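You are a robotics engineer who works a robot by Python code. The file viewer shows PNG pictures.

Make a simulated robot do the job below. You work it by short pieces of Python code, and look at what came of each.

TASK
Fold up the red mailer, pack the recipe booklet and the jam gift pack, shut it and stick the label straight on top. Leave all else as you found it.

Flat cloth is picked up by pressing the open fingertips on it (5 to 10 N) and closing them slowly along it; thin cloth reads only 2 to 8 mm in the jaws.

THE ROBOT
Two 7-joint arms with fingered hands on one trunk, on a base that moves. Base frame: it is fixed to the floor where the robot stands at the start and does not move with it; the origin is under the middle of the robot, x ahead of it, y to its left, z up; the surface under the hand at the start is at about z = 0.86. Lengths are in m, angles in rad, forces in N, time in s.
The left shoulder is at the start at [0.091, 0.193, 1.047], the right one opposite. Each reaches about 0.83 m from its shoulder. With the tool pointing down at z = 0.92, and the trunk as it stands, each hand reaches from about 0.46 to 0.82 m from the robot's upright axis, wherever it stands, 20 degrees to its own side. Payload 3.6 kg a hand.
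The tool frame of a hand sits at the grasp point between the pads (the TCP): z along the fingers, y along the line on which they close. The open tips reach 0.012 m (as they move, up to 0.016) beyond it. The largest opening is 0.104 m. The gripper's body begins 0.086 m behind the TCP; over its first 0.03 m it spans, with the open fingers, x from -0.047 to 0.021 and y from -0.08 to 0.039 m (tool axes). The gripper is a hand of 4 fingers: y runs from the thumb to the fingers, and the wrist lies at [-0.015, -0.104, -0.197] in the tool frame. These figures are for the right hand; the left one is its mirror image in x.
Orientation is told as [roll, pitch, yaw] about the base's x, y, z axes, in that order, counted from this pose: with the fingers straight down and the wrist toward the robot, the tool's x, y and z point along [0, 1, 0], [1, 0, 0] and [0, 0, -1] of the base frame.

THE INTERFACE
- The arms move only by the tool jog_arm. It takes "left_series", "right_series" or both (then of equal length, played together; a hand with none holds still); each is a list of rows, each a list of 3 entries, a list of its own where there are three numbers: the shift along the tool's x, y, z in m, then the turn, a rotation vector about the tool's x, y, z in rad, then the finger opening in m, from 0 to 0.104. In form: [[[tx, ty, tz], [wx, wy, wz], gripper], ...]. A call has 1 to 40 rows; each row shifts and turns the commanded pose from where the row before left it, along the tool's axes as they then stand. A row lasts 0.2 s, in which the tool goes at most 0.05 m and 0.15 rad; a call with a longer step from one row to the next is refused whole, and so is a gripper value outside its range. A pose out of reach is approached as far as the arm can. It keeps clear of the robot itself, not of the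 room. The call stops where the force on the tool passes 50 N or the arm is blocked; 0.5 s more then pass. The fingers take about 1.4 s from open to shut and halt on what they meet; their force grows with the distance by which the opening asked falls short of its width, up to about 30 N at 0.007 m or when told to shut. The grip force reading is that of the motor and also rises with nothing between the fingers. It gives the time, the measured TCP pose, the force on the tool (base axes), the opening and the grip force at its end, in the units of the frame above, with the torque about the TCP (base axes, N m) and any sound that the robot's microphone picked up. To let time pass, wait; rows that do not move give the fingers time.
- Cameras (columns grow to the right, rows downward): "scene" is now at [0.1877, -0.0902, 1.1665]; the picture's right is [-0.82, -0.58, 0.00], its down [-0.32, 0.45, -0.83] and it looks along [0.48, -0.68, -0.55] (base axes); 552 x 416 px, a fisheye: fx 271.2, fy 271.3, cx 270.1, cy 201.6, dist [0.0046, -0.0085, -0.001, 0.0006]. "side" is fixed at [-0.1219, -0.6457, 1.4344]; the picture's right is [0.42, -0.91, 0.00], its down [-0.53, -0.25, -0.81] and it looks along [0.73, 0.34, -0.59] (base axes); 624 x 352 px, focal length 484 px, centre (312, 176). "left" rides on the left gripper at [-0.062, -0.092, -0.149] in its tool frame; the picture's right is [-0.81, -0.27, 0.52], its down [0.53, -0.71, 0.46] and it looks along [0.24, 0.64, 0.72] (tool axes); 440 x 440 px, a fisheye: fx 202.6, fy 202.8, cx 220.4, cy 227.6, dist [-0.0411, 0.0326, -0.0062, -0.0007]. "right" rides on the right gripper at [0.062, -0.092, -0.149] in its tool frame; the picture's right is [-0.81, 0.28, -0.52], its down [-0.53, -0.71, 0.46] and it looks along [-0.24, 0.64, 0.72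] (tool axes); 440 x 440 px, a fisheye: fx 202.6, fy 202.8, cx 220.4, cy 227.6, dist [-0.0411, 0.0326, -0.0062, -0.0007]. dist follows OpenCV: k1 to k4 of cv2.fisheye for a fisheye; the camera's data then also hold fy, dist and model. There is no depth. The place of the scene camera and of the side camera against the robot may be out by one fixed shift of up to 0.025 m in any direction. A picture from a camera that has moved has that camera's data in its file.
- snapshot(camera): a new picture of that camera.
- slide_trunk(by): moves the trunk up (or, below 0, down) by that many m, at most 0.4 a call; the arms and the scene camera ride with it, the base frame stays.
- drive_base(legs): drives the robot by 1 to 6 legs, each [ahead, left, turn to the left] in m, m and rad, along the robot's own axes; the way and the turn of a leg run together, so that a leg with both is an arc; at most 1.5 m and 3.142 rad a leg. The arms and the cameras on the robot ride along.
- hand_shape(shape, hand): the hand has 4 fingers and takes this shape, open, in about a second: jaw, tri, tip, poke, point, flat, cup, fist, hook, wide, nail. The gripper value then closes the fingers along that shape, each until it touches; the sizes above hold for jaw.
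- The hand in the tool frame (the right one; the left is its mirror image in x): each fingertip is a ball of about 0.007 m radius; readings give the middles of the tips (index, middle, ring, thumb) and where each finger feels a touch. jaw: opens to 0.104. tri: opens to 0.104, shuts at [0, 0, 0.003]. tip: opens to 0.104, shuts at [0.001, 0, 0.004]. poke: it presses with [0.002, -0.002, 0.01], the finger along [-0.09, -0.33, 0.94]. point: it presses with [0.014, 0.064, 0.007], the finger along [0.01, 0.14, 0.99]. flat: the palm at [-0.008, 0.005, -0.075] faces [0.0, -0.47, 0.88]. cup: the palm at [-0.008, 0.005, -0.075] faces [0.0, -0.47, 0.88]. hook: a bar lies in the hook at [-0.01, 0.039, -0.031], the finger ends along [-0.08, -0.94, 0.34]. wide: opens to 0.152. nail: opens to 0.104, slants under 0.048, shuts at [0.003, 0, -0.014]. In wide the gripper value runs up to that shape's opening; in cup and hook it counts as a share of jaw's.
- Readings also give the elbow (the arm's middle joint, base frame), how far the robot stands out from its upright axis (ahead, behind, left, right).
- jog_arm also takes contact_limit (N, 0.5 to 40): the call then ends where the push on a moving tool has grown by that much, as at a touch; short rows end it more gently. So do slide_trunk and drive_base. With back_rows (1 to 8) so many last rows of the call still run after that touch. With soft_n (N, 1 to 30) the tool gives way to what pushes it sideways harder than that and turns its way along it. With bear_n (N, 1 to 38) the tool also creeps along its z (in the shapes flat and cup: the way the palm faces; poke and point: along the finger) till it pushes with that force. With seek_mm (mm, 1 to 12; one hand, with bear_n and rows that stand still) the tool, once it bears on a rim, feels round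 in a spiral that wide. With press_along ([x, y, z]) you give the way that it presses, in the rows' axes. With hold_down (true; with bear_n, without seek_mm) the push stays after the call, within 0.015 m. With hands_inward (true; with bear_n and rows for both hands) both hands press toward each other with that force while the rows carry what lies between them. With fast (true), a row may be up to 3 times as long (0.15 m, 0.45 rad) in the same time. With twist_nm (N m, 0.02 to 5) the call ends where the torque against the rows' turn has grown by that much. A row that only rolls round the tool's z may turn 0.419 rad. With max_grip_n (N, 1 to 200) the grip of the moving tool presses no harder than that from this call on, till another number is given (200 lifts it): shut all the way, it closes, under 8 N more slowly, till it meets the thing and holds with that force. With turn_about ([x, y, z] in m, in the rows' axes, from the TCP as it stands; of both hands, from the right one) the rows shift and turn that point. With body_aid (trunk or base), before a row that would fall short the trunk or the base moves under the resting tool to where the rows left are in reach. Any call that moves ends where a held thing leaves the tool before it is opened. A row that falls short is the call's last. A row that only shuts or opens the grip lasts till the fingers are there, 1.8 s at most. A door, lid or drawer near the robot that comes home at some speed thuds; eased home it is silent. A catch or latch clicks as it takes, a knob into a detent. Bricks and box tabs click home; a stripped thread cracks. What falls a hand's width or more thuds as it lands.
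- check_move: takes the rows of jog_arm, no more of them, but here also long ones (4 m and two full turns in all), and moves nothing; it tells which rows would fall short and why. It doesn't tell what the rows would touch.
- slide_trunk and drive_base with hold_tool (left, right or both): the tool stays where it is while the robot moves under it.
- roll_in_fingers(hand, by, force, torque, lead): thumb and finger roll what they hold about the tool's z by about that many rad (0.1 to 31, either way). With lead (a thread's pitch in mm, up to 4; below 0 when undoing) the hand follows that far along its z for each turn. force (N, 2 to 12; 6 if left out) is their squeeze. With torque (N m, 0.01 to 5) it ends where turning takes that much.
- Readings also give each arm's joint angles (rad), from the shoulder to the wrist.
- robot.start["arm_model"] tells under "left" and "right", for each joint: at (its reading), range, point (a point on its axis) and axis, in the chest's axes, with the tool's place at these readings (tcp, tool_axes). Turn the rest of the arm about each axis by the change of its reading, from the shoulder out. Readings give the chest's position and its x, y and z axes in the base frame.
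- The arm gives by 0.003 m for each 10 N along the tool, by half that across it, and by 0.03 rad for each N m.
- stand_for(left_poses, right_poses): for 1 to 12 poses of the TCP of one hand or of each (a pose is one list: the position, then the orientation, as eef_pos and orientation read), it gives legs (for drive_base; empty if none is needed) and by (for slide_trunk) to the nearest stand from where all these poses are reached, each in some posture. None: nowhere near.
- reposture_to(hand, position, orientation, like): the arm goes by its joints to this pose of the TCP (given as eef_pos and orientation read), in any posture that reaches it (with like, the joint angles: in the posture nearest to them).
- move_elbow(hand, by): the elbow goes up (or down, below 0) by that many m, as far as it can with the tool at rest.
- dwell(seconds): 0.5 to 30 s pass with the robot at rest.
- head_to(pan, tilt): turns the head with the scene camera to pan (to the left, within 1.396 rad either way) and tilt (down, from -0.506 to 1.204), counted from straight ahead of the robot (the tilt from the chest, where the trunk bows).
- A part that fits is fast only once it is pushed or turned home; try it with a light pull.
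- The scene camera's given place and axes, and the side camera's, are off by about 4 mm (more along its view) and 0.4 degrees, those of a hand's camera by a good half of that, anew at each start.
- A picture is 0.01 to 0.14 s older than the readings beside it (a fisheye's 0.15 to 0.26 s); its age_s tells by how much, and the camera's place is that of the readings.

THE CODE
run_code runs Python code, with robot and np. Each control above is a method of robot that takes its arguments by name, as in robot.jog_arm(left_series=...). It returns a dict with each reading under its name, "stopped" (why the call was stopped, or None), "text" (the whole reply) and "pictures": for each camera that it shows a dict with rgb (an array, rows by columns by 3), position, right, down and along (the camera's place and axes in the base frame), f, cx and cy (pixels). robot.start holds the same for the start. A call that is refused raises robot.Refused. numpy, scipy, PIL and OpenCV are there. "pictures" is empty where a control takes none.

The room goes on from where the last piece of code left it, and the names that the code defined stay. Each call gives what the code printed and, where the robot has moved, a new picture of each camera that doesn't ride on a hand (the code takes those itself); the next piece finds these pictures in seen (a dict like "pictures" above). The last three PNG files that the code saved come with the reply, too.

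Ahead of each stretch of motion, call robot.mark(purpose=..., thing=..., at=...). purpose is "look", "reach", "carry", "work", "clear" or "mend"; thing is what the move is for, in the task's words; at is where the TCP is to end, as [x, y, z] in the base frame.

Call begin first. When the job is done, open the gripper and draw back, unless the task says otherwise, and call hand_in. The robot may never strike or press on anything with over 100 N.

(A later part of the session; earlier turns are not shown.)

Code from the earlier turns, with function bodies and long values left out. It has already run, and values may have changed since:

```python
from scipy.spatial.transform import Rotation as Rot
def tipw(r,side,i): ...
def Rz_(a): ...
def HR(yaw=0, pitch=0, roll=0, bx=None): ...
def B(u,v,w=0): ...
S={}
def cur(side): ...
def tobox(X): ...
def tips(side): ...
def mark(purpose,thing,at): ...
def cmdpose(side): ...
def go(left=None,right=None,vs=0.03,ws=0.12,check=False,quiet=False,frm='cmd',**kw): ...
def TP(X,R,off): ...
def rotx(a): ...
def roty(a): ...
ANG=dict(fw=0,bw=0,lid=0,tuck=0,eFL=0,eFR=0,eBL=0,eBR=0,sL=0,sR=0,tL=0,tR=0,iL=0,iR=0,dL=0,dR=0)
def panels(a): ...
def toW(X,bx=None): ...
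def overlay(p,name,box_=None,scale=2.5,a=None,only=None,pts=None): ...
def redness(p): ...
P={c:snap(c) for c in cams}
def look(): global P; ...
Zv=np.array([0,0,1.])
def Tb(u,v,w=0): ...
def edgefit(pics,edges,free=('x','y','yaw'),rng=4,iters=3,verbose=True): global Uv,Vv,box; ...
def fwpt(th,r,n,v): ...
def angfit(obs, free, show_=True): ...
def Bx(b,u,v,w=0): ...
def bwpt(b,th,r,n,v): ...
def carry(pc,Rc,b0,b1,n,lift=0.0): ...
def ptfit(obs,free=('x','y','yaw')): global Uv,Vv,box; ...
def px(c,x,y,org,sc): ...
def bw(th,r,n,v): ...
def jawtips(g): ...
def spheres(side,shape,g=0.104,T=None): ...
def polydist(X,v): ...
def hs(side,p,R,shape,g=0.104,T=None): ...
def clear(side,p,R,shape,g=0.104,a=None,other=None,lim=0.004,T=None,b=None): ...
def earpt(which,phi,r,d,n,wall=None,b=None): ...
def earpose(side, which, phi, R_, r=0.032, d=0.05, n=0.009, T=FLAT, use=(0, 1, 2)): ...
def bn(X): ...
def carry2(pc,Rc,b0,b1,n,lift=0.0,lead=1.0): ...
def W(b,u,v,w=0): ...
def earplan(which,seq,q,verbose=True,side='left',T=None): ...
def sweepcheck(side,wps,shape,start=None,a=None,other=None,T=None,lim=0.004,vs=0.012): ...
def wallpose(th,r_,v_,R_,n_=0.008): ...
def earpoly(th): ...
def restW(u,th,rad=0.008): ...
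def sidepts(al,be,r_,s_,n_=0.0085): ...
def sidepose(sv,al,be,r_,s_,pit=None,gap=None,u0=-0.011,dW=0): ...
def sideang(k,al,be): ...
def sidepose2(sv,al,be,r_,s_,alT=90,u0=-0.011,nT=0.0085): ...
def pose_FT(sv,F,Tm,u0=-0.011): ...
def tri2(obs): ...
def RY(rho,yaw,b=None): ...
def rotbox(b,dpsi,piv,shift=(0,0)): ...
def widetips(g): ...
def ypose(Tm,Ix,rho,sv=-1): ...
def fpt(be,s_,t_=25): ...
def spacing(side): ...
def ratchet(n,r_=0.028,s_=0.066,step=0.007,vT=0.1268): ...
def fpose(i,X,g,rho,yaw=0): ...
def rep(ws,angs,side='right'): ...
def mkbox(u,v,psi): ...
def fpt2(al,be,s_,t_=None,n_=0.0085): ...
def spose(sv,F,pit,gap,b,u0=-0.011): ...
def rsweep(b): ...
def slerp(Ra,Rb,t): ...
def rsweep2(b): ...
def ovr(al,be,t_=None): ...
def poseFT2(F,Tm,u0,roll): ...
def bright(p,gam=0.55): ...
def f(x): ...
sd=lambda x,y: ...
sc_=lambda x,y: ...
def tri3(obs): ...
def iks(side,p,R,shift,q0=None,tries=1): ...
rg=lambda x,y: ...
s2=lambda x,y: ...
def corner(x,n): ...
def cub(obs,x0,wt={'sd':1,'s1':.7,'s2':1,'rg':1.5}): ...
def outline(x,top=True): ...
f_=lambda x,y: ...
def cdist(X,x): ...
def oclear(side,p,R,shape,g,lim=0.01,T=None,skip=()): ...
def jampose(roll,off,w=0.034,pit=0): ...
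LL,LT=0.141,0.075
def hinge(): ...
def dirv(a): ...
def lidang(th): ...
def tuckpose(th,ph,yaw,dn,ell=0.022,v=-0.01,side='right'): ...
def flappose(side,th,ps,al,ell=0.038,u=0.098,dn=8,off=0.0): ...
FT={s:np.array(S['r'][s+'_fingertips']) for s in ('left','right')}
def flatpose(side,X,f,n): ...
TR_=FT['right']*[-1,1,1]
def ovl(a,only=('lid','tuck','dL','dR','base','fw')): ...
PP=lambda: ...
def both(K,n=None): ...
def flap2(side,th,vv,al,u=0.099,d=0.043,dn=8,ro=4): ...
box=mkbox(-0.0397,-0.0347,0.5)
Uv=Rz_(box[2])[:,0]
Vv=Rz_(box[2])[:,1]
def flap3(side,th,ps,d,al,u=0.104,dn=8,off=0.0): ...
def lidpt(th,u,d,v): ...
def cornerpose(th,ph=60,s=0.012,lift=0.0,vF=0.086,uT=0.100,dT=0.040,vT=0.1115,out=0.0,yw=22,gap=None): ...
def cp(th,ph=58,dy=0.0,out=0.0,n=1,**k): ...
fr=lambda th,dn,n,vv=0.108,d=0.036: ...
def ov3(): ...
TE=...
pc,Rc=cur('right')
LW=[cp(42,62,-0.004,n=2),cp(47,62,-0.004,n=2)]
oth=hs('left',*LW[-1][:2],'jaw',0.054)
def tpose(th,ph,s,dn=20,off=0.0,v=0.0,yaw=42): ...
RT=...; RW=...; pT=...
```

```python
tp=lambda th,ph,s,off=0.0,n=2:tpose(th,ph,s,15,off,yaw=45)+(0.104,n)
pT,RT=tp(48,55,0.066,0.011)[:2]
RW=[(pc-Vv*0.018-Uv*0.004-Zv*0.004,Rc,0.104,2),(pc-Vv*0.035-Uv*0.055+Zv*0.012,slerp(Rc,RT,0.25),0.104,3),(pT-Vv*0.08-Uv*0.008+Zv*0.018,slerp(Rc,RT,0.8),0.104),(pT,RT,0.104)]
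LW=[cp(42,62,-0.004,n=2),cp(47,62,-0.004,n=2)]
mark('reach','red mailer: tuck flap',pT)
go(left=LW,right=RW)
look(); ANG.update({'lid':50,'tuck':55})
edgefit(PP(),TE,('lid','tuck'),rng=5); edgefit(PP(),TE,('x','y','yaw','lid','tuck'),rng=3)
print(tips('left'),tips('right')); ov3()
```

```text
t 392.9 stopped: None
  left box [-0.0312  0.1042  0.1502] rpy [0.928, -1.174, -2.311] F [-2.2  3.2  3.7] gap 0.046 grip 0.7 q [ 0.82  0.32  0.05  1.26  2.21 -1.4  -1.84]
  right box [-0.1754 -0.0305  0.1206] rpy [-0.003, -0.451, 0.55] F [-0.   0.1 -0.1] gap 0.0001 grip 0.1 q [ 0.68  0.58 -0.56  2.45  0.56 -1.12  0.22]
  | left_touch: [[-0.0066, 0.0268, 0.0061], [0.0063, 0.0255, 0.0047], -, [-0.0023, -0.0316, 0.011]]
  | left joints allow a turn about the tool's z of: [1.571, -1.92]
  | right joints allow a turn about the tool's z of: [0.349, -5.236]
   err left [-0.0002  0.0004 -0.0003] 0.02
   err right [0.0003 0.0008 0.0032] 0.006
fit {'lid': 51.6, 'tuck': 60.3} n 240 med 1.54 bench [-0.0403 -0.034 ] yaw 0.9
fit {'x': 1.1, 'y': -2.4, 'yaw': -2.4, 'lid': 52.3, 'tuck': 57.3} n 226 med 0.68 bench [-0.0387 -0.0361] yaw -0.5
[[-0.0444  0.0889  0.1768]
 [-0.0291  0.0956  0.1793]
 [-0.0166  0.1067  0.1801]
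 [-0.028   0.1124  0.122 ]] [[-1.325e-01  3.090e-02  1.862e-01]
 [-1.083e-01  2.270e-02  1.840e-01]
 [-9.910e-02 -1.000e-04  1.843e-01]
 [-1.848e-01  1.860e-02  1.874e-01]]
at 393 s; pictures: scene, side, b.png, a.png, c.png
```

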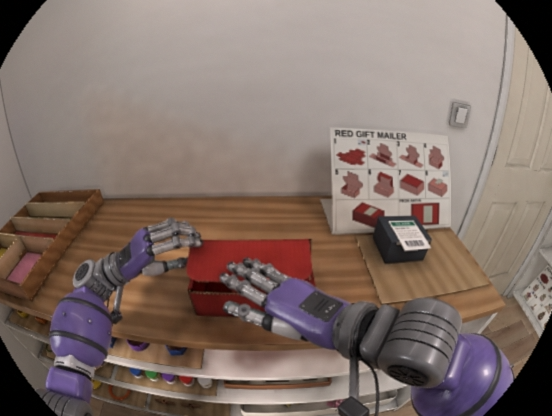

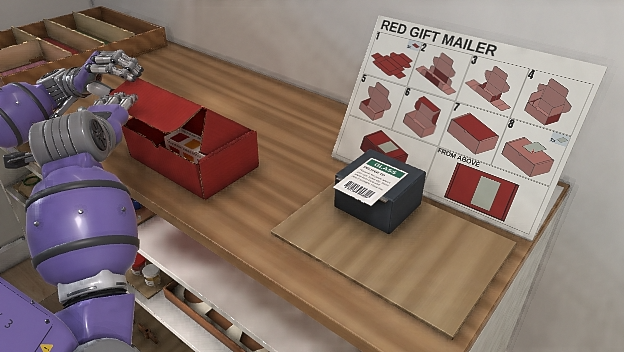

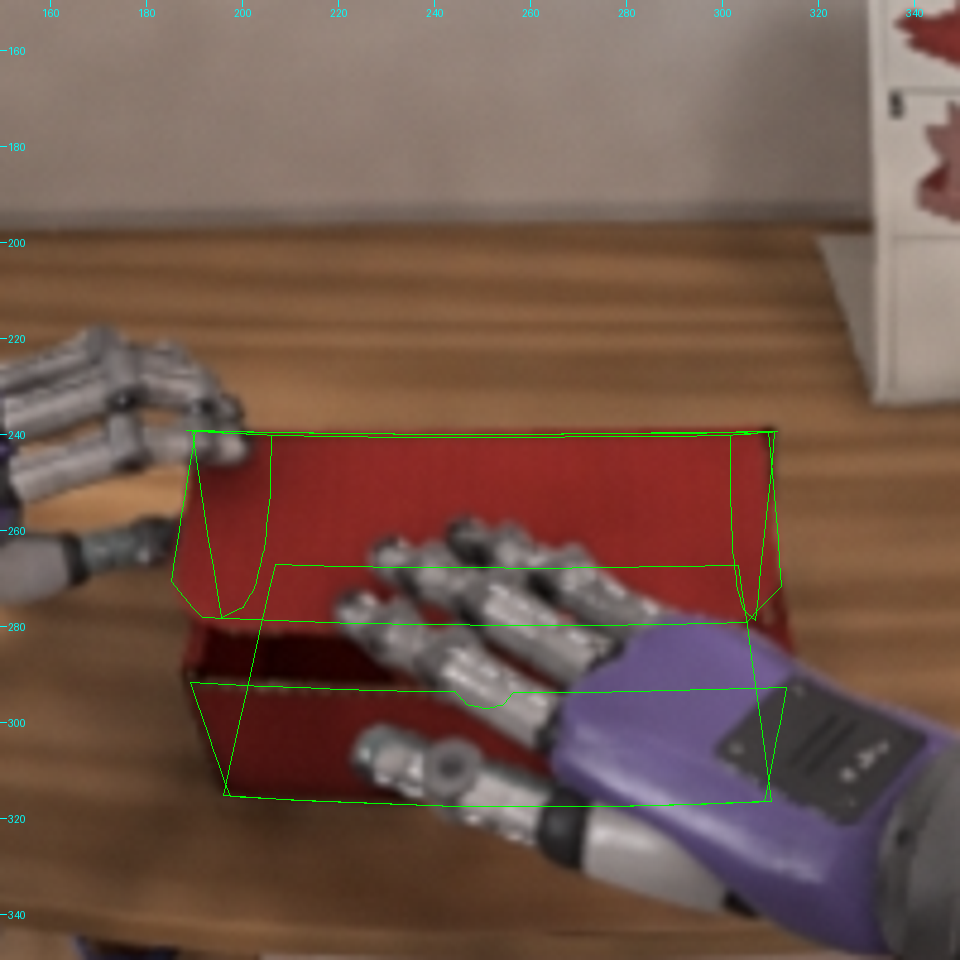

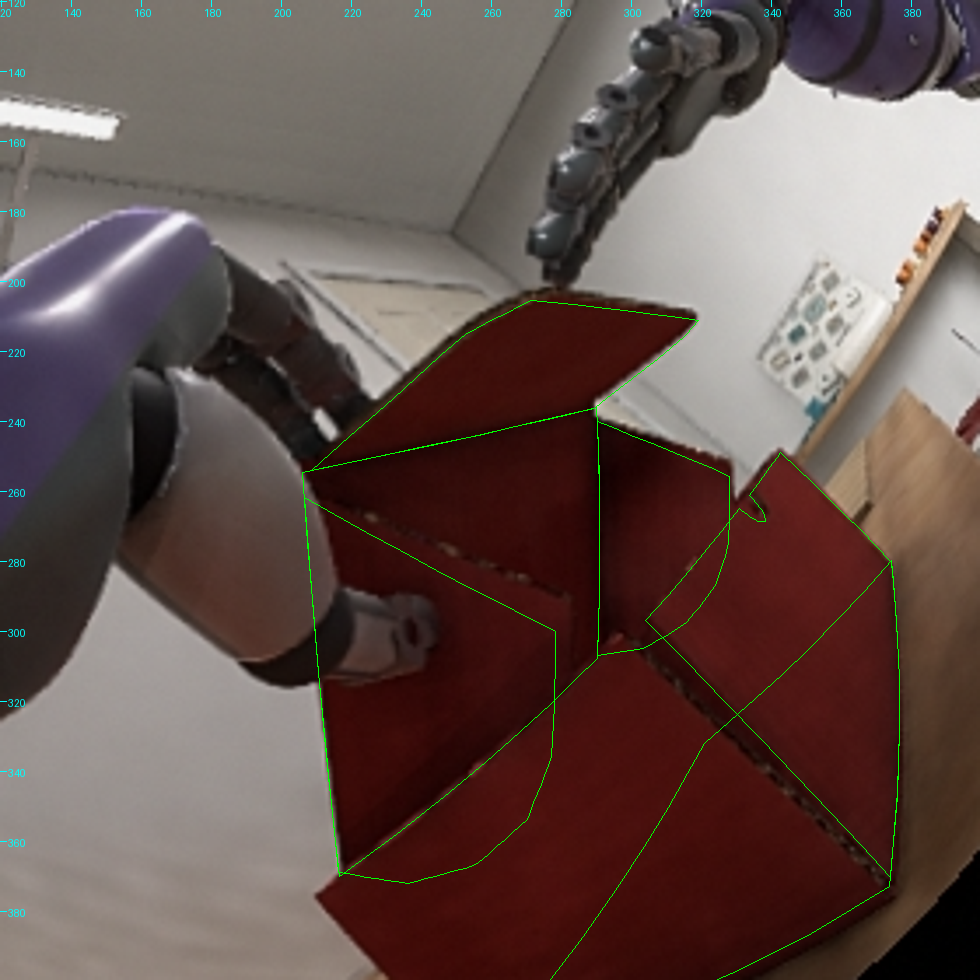

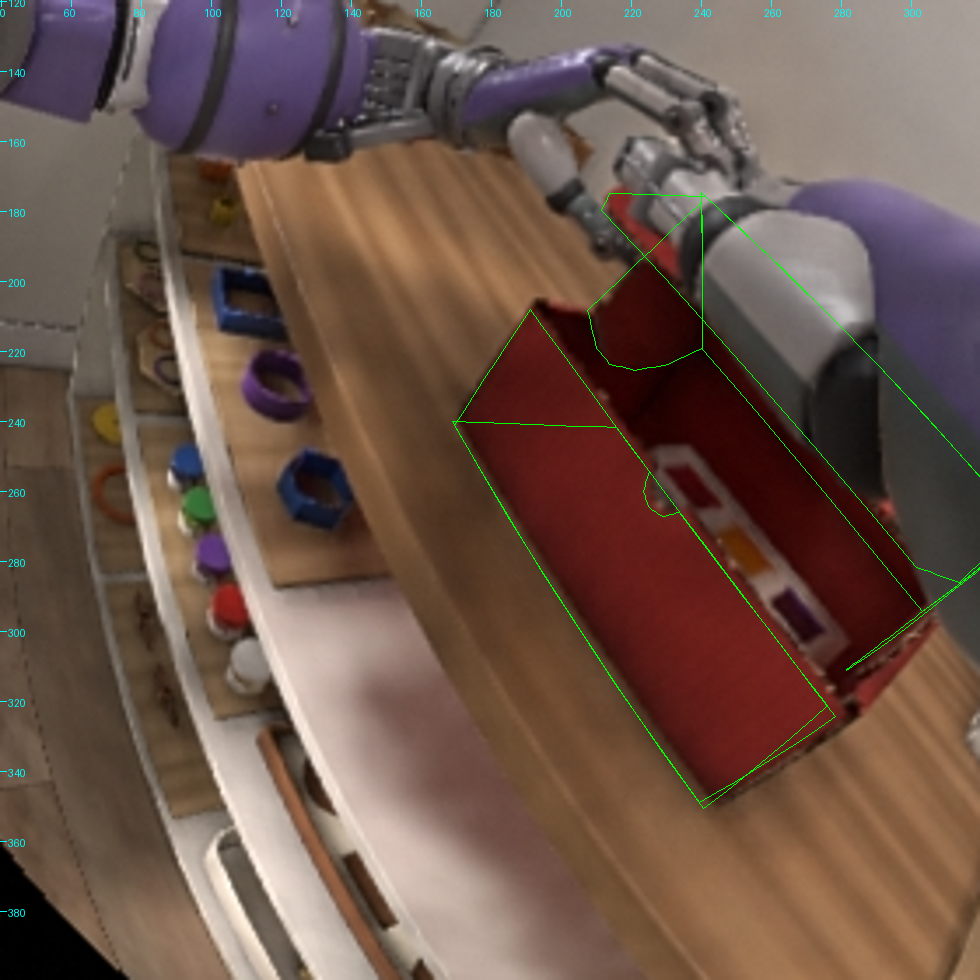

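```python
RW=[tp(50,60,0.066,0,2),tp(50,76,0.065,0,2),tp(50,92,0.064,-0.002,2),tp(50,104,0.063,-0.003,2)]
mark('work','red mailer: fold the tuck in',RW[-1][0])
go(right=RW)
look(); ANG.update({'lid':52,'tuck':100})
TE2=[e for e in TE if e not in (('lid',1),)]
edgefit(PP(),TE2,('lid','tuck'),rng=5); edgefit(PP(),TE2,('x','y','yaw','lid','tuck'),rng=3)
print(tips('left'),tips('right'),panels(ANG)['tuck'][2].round(4)); ov3()
overlay(P['side'],'b.png',(100,60,280,210),5.5,only=('lid','tuck','dL','dR','base','fw'))
```

```text
t 395.1 stopped: None
  left box [-0.0344  0.1052  0.1503] rpy [0.919, -1.173, -2.302] F [0.8 1.3 0.7] gap 0.0445 grip 0.8 q [ 0.83  0.32  0.04  1.26  2.21 -1.4  -1.84]
  right box [-0.1436 -0.0322  0.0559] rpy [-0.004, -0.464, 0.533] F [-3.   0.1  1.1] gap 0.0001 grip 0.1 q [ 0.61  0.57 -0.61  2.24  0.52 -0.88  0.12]
  | left_touch: [-, [0.0068, 0.0245, 0.0043], -, [-0.0032, -0.0323, 0.0112]]
  | right_touch: [-, -, [-0.0362, 0.1051, -0.0239], -]
  | right joints allow a turn about the tool's z of: [0.873, -5.061]
   err right [-0.0009 -0.0009  0.0006] 0.011
fit {'lid': 53.3, 'tuck': 101.2} n 210 med 1.03 bench [-0.0387 -0.0361] yaw -0.5
fit {'x': 1.8, 'y': 0.3, 'yaw': 0.7, 'lid': 53.5, 'tuck': 100.5} n 198 med 0.71 bench [-0.037  -0.0354] yaw -0.1
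[[-0.0446  0.0887  0.1743]
 [-0.0291  0.0948  0.1794]
 [-0.0165  0.1058  0.1802]
 [-0.0291  0.1128  0.1212]] [[-0.1008  0.03    0.1225]
 [-0.0769  0.0213  0.1204]
 [-0.0685 -0.0004  0.1229]
 [-0.1535  0.0189  0.123 ]] [-0.0697 -0.09    0.1046]
at 395 s; pictures: scene, side, a.png, c.png, b.png
```

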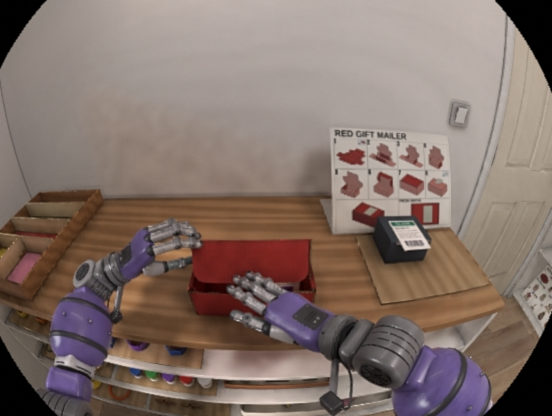

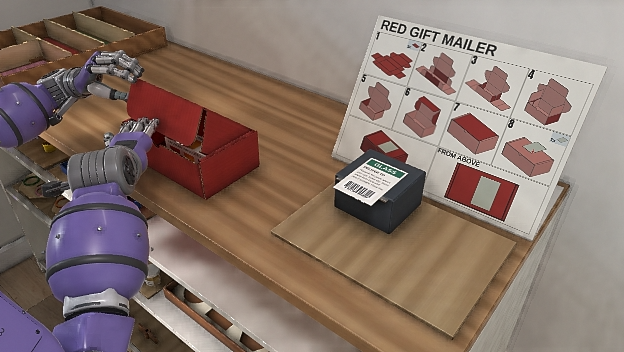

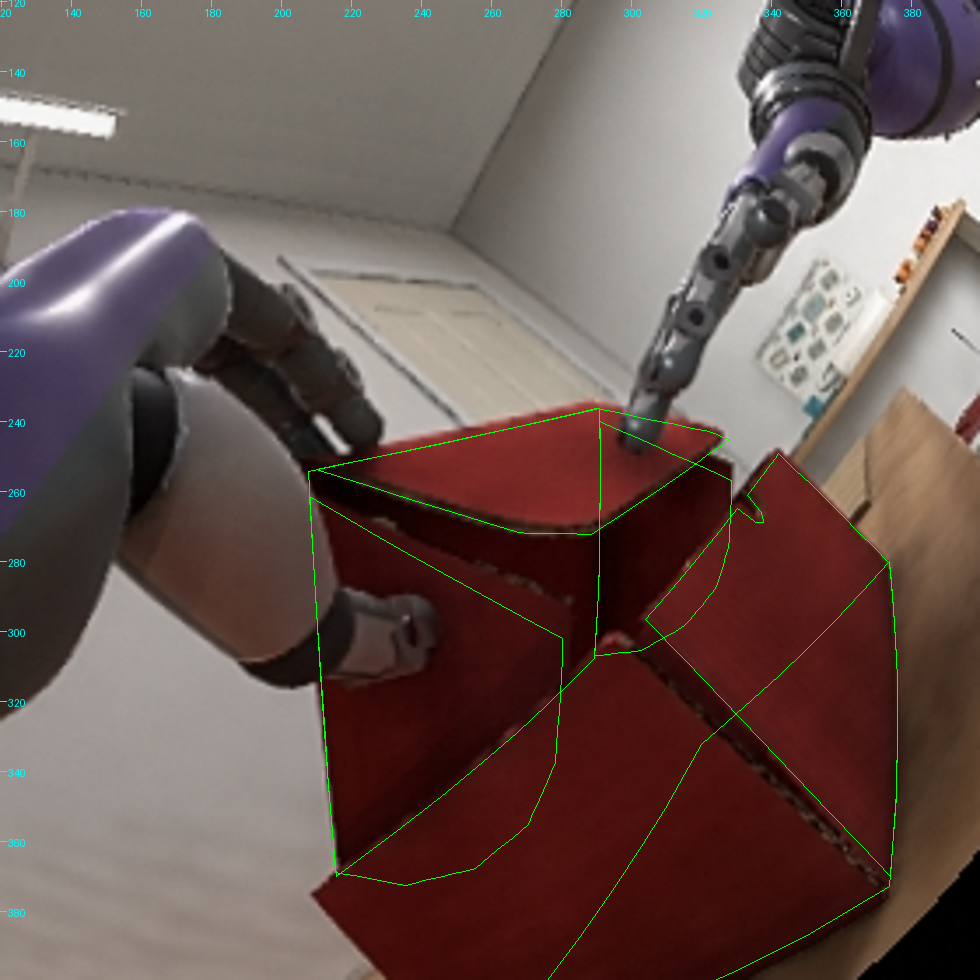

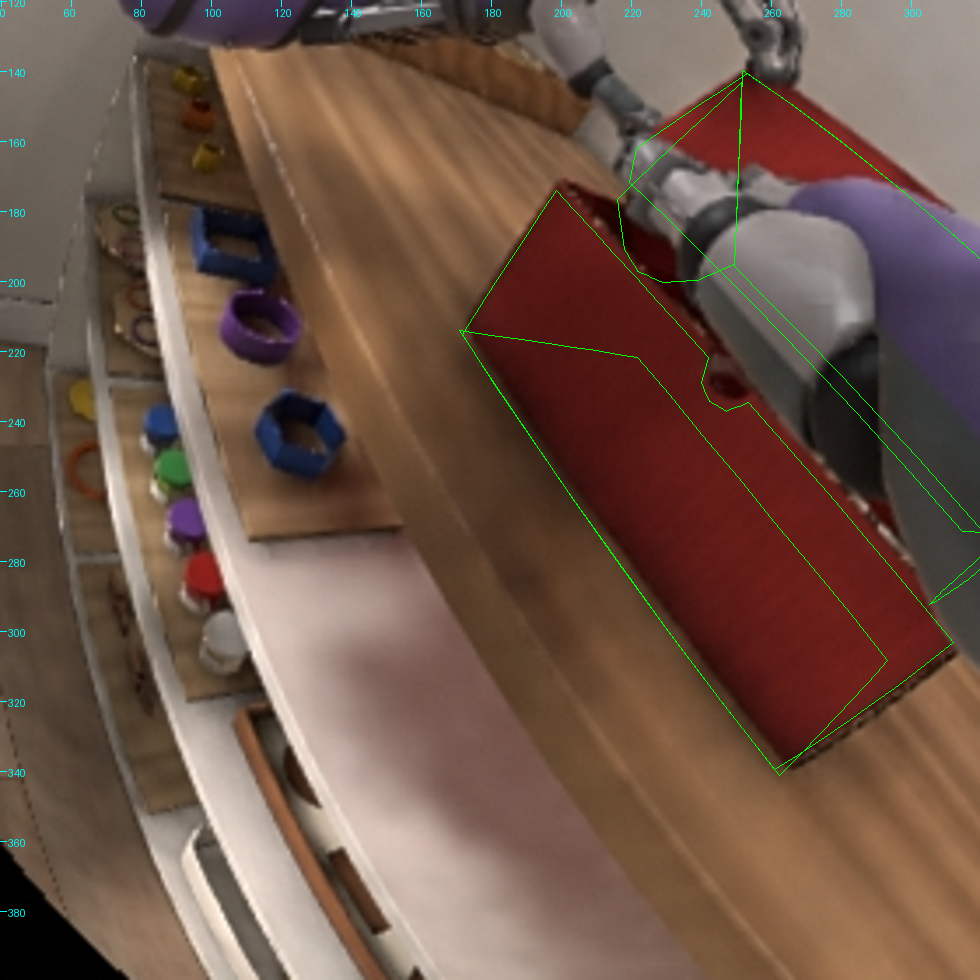

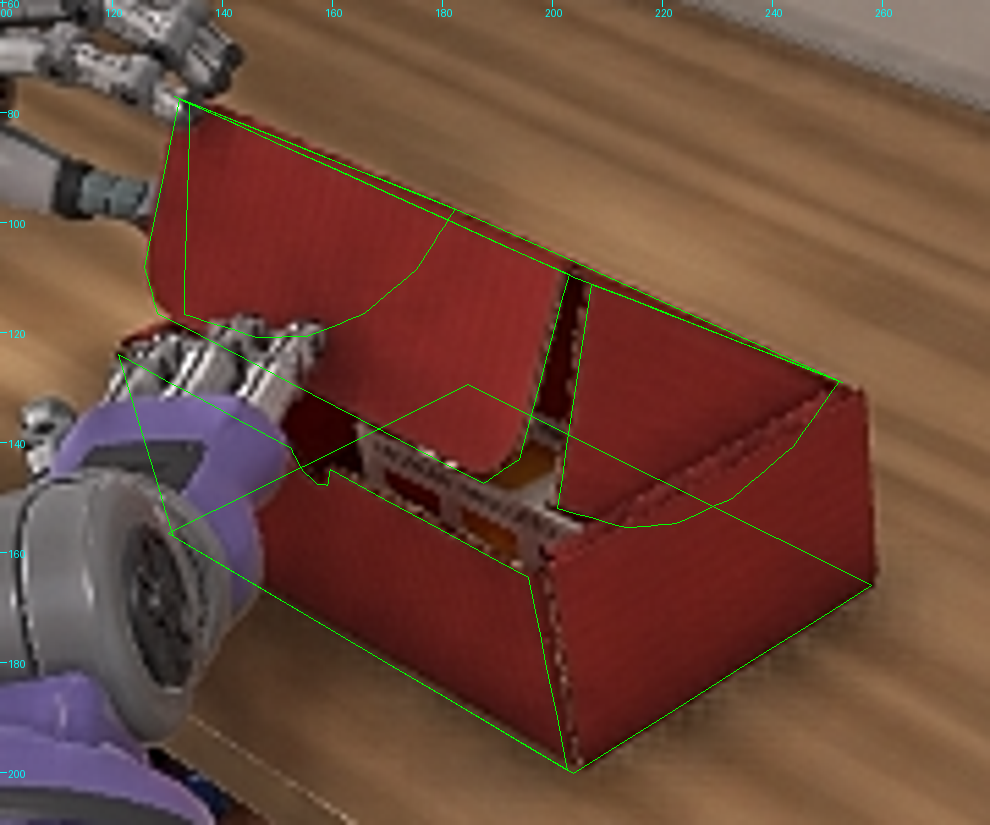

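```python
def rothinge(p,R,dth):
    H=B(*hinge()); Q=Rot.from_rotvec(-Vv*np.radians(dth)).as_matrix(); return H+Q@(p-H),Q@R
pl,Rl=LW[-1][:2]
LW2=[rothinge(pl,Rl,d)+(0.054,2) for d in (0.5,5.5,9.5,13.5)]
RW=[tp(52,107,0.060,-0.003,2),tp(57,107,0.059,-0.003,2),tp(61,106,0.056,-0.003,2),tp(65,105,0.050,-0.003,2)]
print(clear('left',*LW2[-1][:2],'jaw',T=np.array(S['r']['left_fingertips']),a={**lidang(65),'tuck':104},lim=0.008),'|',clear('right',*RW[-1][:2],'flat',T=TR_,a={**lidang(65),'tuck':104},lim=0.008))
mark('work','red mailer: lower the tuck inside the front wall',RW[-1][0])
go(left=LW2,right=RW)
look(); ANG.update({'lid':67,'tuck':102,'fw':89.5})
print(tips('left'),tips('right')); ov3()
overlay(P['side'],'b.png',(100,60,280,210),5.5,only=('lid','tuck','base','fw'))
```

```text
lid:middle 1; tuck:middle 1; dL:thumb -2; sL:thumb 4; tL:thumb 3; iL:thumb 4 | fw:middle 3; tuck:ring -4
t 397.8 stopped: stopped in row 8 (left hand): the held thing left the tool; the commanded pose is now the measured one
  left box [-0.0507  0.1039  0.1228] rpy [1.305, -1.039, -2.643] F [-0.5  1.7  0. ] gap 0.0539 grip 0.0 q [ 0.81  0.28  0.08  1.16  2.22 -1.55 -2.12]
  right box [-0.1459 -0.0313  0.0317] rpy [-0.013, -0.468, 0.546] F [-1.4 -0.9  0.8] gap 0.0001 grip 0.1 q [ 0.58  0.58 -0.63  2.18  0.51 -0.8   0.08]
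  | left_touch: [-, -, -, [-0.0036, -0.0384, 0.011]]
  | right_touch: [-, -, [-0.0372, 0.1046, -0.0234], -]
  | left joints allow a turn about the tool's z of: [1.222, -2.269]
  | right joints allow a turn about the tool's z of: [0.873, -5.061]
  | stopped in row 8 (left hand): the held thing left the tool; the commanded pose is now the measured one
   err left [-0.002  -0.0007  0.0003] 0.003
   err right [-0.0018  0.      0.0015] 0.019
[[-0.067   0.0865  0.1484]
 [-0.0524  0.0928  0.1566]
 [-0.0414  0.1016  0.1664]
 [-0.0366  0.1137  0.0921]] [[-0.1023  0.0312  0.0985]
 [-0.0783  0.0227  0.0966]
 [-0.068   0.0006  0.0992]
 [-0.1549  0.0197  0.0986]]
at 398 s; pictures: scene, side, a.png, c.png, b.png
```

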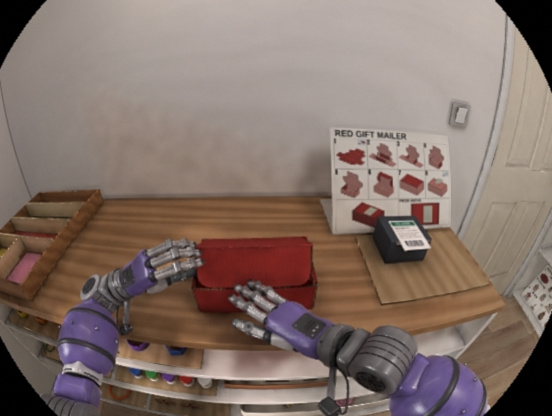

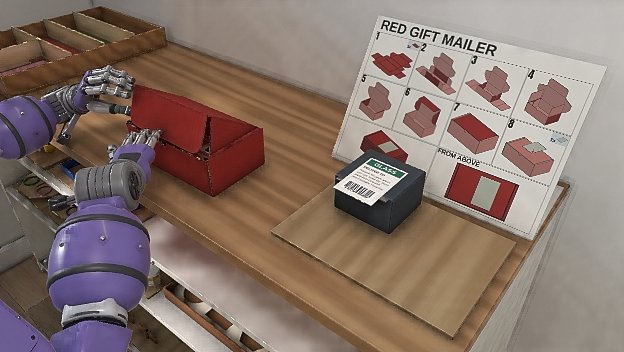

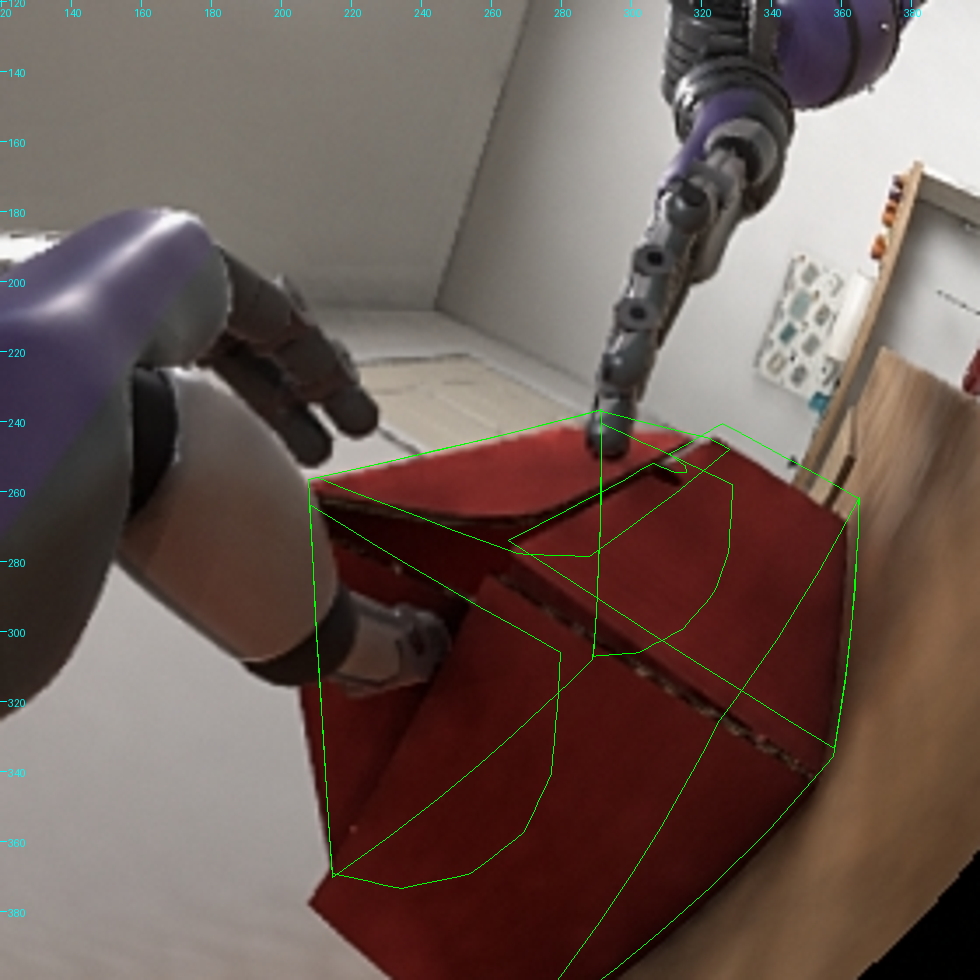

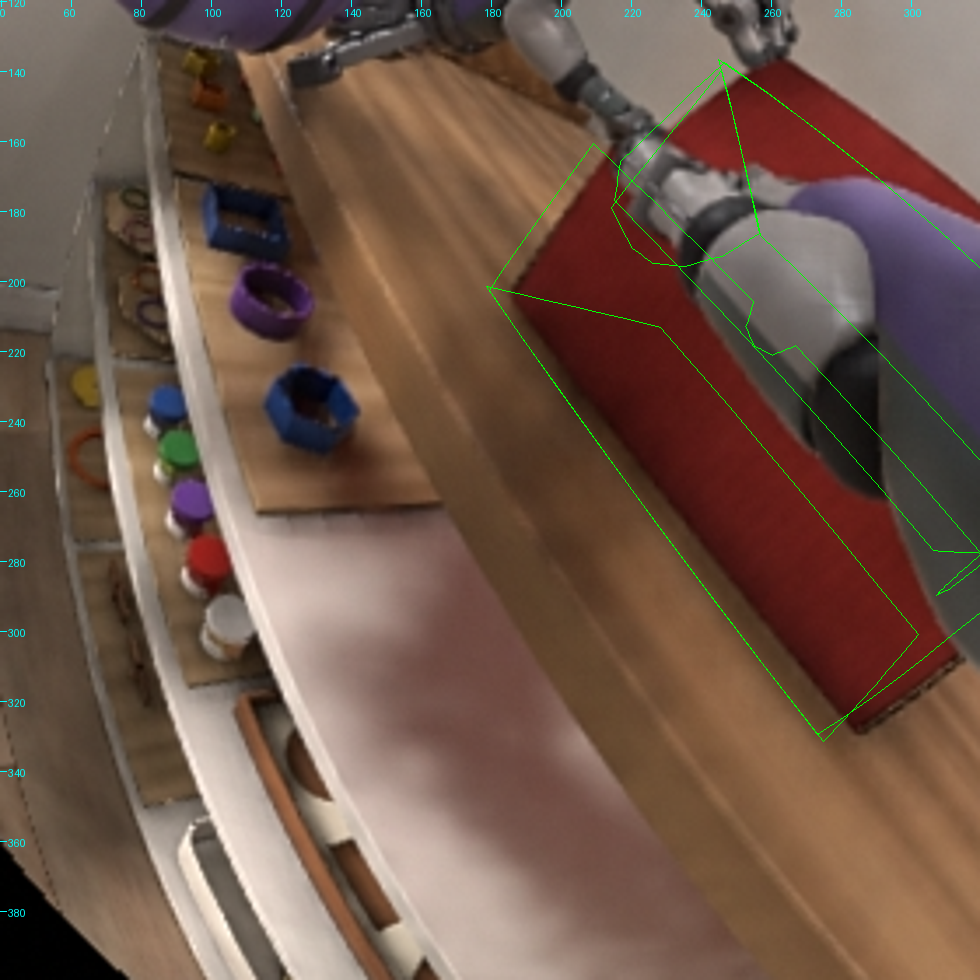

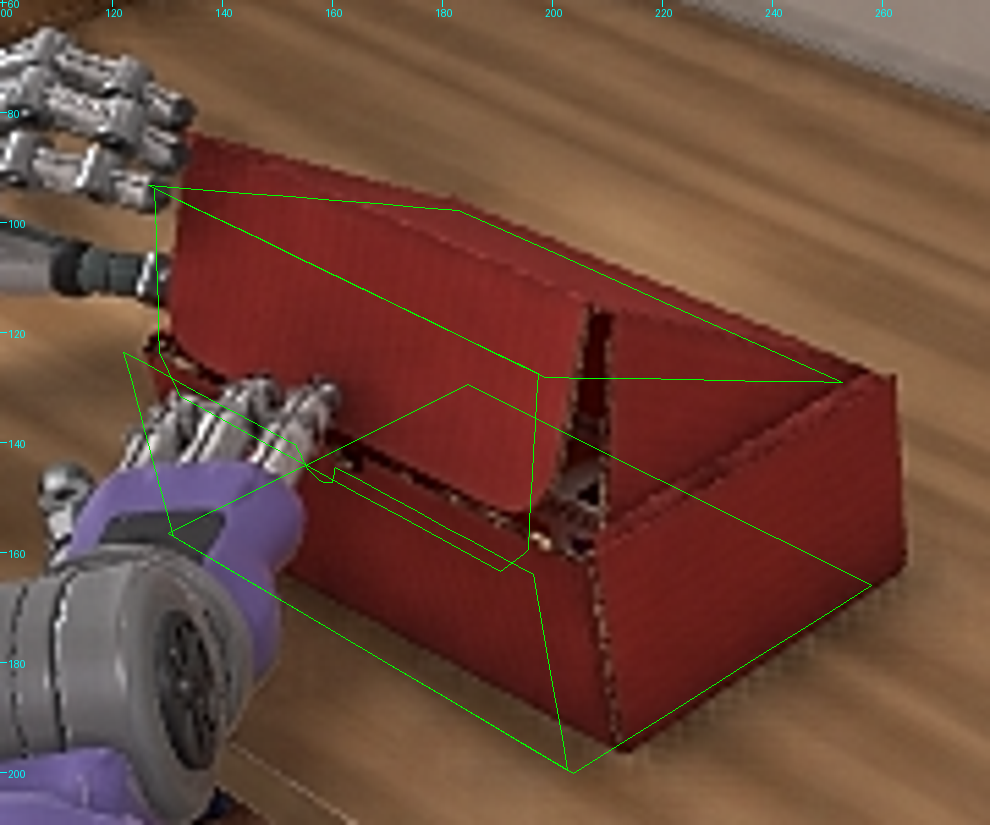

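```python
box=mkbox(-0.022,-0.037,0); Uv=Rz_(box[2])[:,0]; Vv=Rz_(box[2])[:,1]; ANG.update({'lid':59,'tuck':95})
s_=lambda x,y:px(0,x,y,(100,60),5.5); l_=lambda x,y:px(0,x,y,(120,120),3.5); r_=lambda x,y:px(0,x,y,(40,120),3.5)
edgefit(PP(),TE2,('x','y','yaw','lid'),rng=5); edgefit(PP(),TE2,('x','y','yaw','lid','tuck'),rng=3)
print(tips('left'),tips('right'),panels(ANG)['tuck'].round(4))
overlay(P['side'],'b.png',(110,60,290,210),5.5,only=('lid','tuck','base','fw','sR'))
overlay(bright(P['left'],.7),'a.png',(190,210,380,400),5.2,only=('lid','tuck','base','fw','sL'),pts=[tipw(S['r'],s,i) for i in range(4) for s in ('left','right')])
overlay(P['scene'],'c.png',(170,210,330,330),6,only=('lid','tuck','base','fw'))
```

```text
fit {'x': -4.7, 'y': -1.4, 'yaw': 2.2, 'lid': 60.2} n 203 med 0.88 bench [-0.0262 -0.0395] yaw 1.3
fit {'x': 0.1, 'y': 0.2, 'yaw': -0.9, 'lid': 65.6, 'tuck': 92.4} n 176 med 0.73 bench [-0.0261 -0.0393] yaw 0.8
[[-0.0765  0.0915  0.1484]
 [-0.0619  0.0976  0.1566]
 [-0.0508  0.1063  0.1664]
 [-0.0457  0.1183  0.0921]] [[-0.1127  0.0367  0.0985]
 [-0.0888  0.0279  0.0966]
 [-0.0788  0.0057  0.0992]
 [-0.1654  0.026   0.0986]] [[-0.0503 -0.104   0.1459]
 [-0.0756 -0.103   0.0893]
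 [-0.0809 -0.09    0.0775]
 [-0.0809  0.09    0.0775]
 [-0.0756  0.103   0.0893]
 [-0.0503  0.104   0.1459]]
at 398 s; pictures: b.png, a.png, c.png
```

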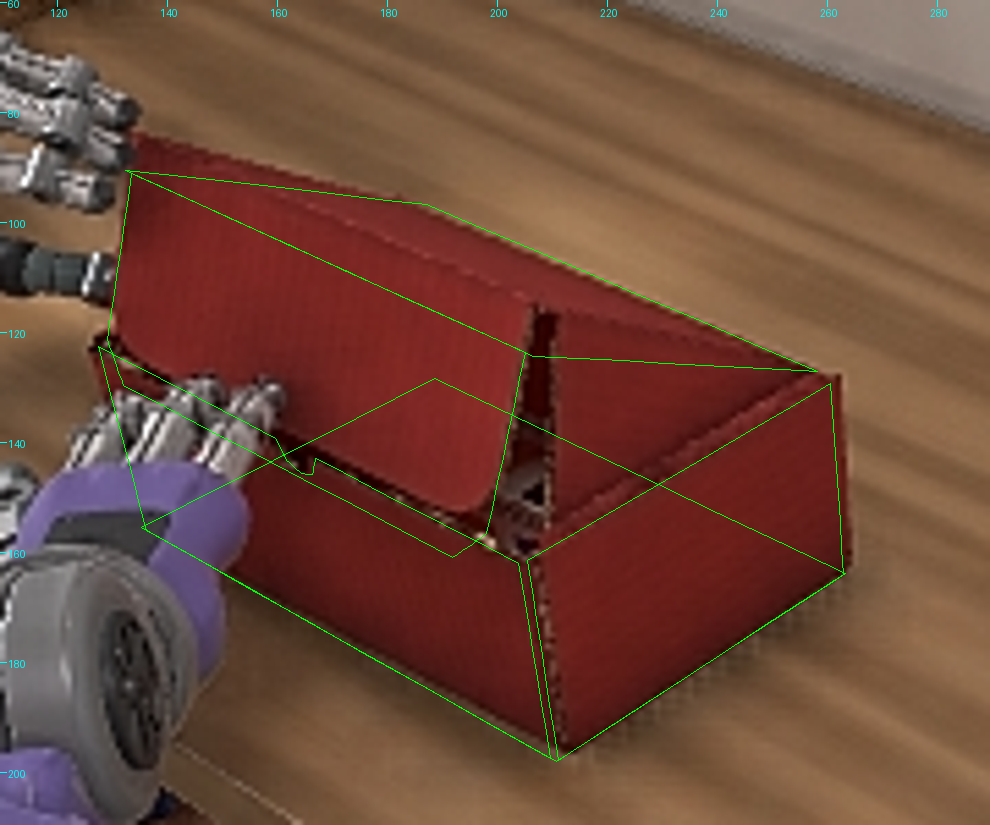

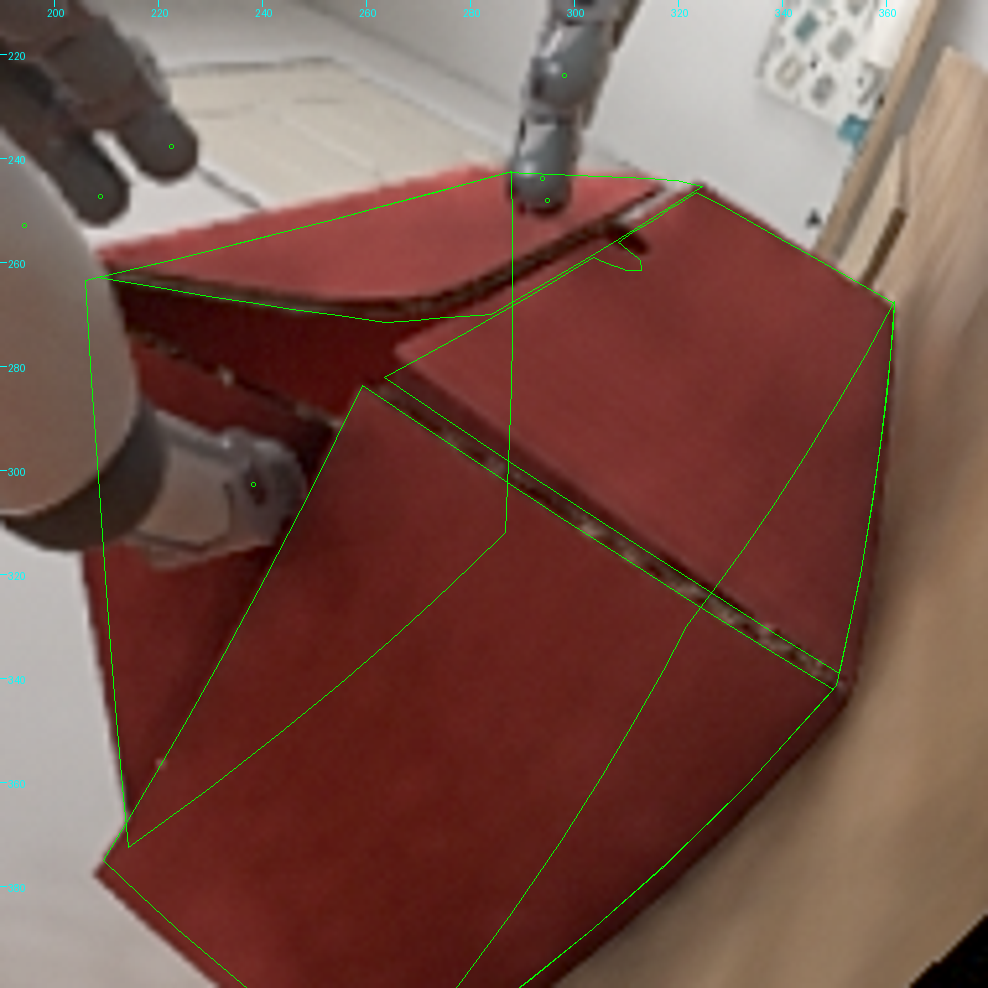

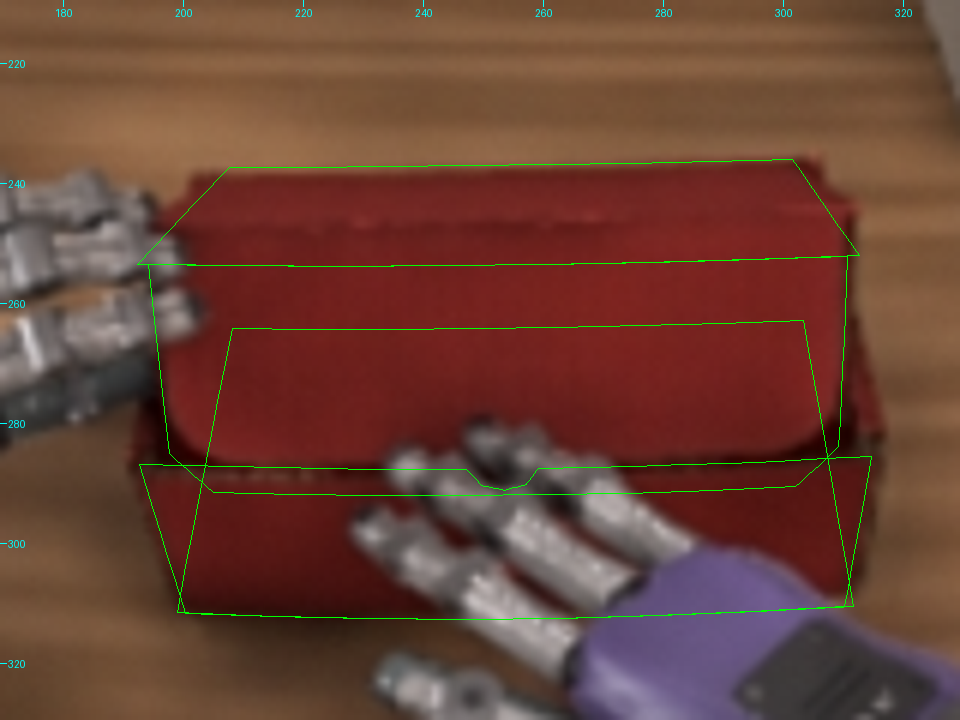

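```python
s_=lambda x,y:px(0,x,y,(110,60),5.5); l_=lambda x,y:px(0,x,y,(190,210),5.2); c_=lambda x,y:px(0,x,y,(170,210),6)
ANG.update({'lid':59,'tuck':95})
ob=[(P['side'],'lid',1)+s_(535,303),(P['side'],'lid',2)+s_(128,130),(P['side'],'tuck',2)+s_(455,514),(P['side'],'base',0)+s_(562,755),(P['side'],'base',3)+s_(850,565),
 (P['left'],'fw',7)+l_(393,352),(P['left'],'base',1)+l_(848,690),(P['left'],'base',0)+l_(897,305),(P['left'],'fw',1)+l_(702,182),(P['left'],'tuck',2)+l_(665,187),(P['left'],'lid',1)+l_(470,165),(P['left'],'sL',2)+l_(100,868),
 (P['scene'],'lid',1)+c_(860,203),(P['scene'],'lid',2)+c_(158,220)]
ptfit(ob,('x','y','yaw','lid','tuck','fw'))
print(tips('left'),tips('right'),panels(ANG)['tuck'][2].round(4),panels(ANG)['fw'][1].round(4))
overlay(P['side'],'b.png',(110,60,290,210),5.5,only=('lid','tuck','base','fw','sR'))
overlay(bright(P['left'],.7),'a.png',(190,210,380,400),5.2,only=('lid','tuck','base','fw','sL'))
def presspose(th,u,off=0.0,v=0.065,yaw=-68,pit=32,roll=-8,g=0.09):
    R_=HR(yaw,pit,roll); o=Rz_(box[2])@dirv(th-90); T=jawtips(g)[:3]@R_.T; i=np.argmin(T@o); S['fi']=(i,(T@o-(T@o)[i]).round(4))
    return B(*lidpt(th,u,-0.0085-off,v))-T[i],R_,g
th=ANG['lid']-(90-ANG['bw'])
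for roll in (-20,-8,5):
    p_,R_,g_=presspose(th,0.05,roll=roll); print(roll,S['fi'],tobox(p_).round(3),clear('left',p_,R_,'jaw',g_,lim=0.012),[tobox(p_+R_@t).round(3).tolist() for t in jawtips(g_)])
    go(left=[(p_,R_,g_)],check=True,frm='cur')
```

```text
{'lid': 59.6, 'tuck': 97.0, 'fw': 86.5} res [ 1.5  1.3  0.6  0.1  0.6 -0.  -1.2  0.8 -1.5  1.   0.3  0.  -1.7 -0.7
 -0.6 -0.2 -0.2  0.2 -1.2 -0.4  0.6  1.9 -0.5 -0.9 -0.9  0.6 -4.8 -0.3] bench [-0.0263 -0.0376] yaw 1.1
[[-0.0759  0.0902  0.1484]
 [-0.0612  0.0963  0.1566]
 [-0.05    0.1048  0.1664]
 [-0.0449  0.1169  0.0921]] [[-0.1124  0.0357  0.0985]
 [-0.0885  0.0267  0.0966]
 [-0.0787  0.0044  0.0992]
 [-0.1651  0.0253  0.0986]] [-0.0754 -0.09    0.091 ] [-0.0778 -0.1145  0.0813]
-20 (np.int64(0), array([0.    , 0.0031, 0.0089])) [0.018 0.107 0.092] lid:index -0 [[0.038, 0.065, 0.117], [0.053, 0.071, 0.111], [0.068, 0.079, 0.109], [-0.007, 0.143, 0.064]]
10 rows: every row is in reach
left 
-8 (np.int64(0), array([0.    , 0.0064, 0.0154])) [0.023 0.109 0.092] lid:index -0 [[0.038, 0.065, 0.117], [0.054, 0.071, 0.115], [0.069, 0.08, 0.116], [0.003, 0.148, 0.062]]
9 rows: every row is in reach
left 
5 (np.int64(0), array([0.    , 0.0097, 0.0216])) [0.028 0.111 0.093] lid:index -0 [[0.038, 0.065, 0.117], [0.054, 0.071, 0.118], [0.069, 0.08, 0.123], [0.014, 0.152, 0.063]]
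8 rows: every row is in reach
left
at 398 s; pictures: scene, side, b.png, a.png
```

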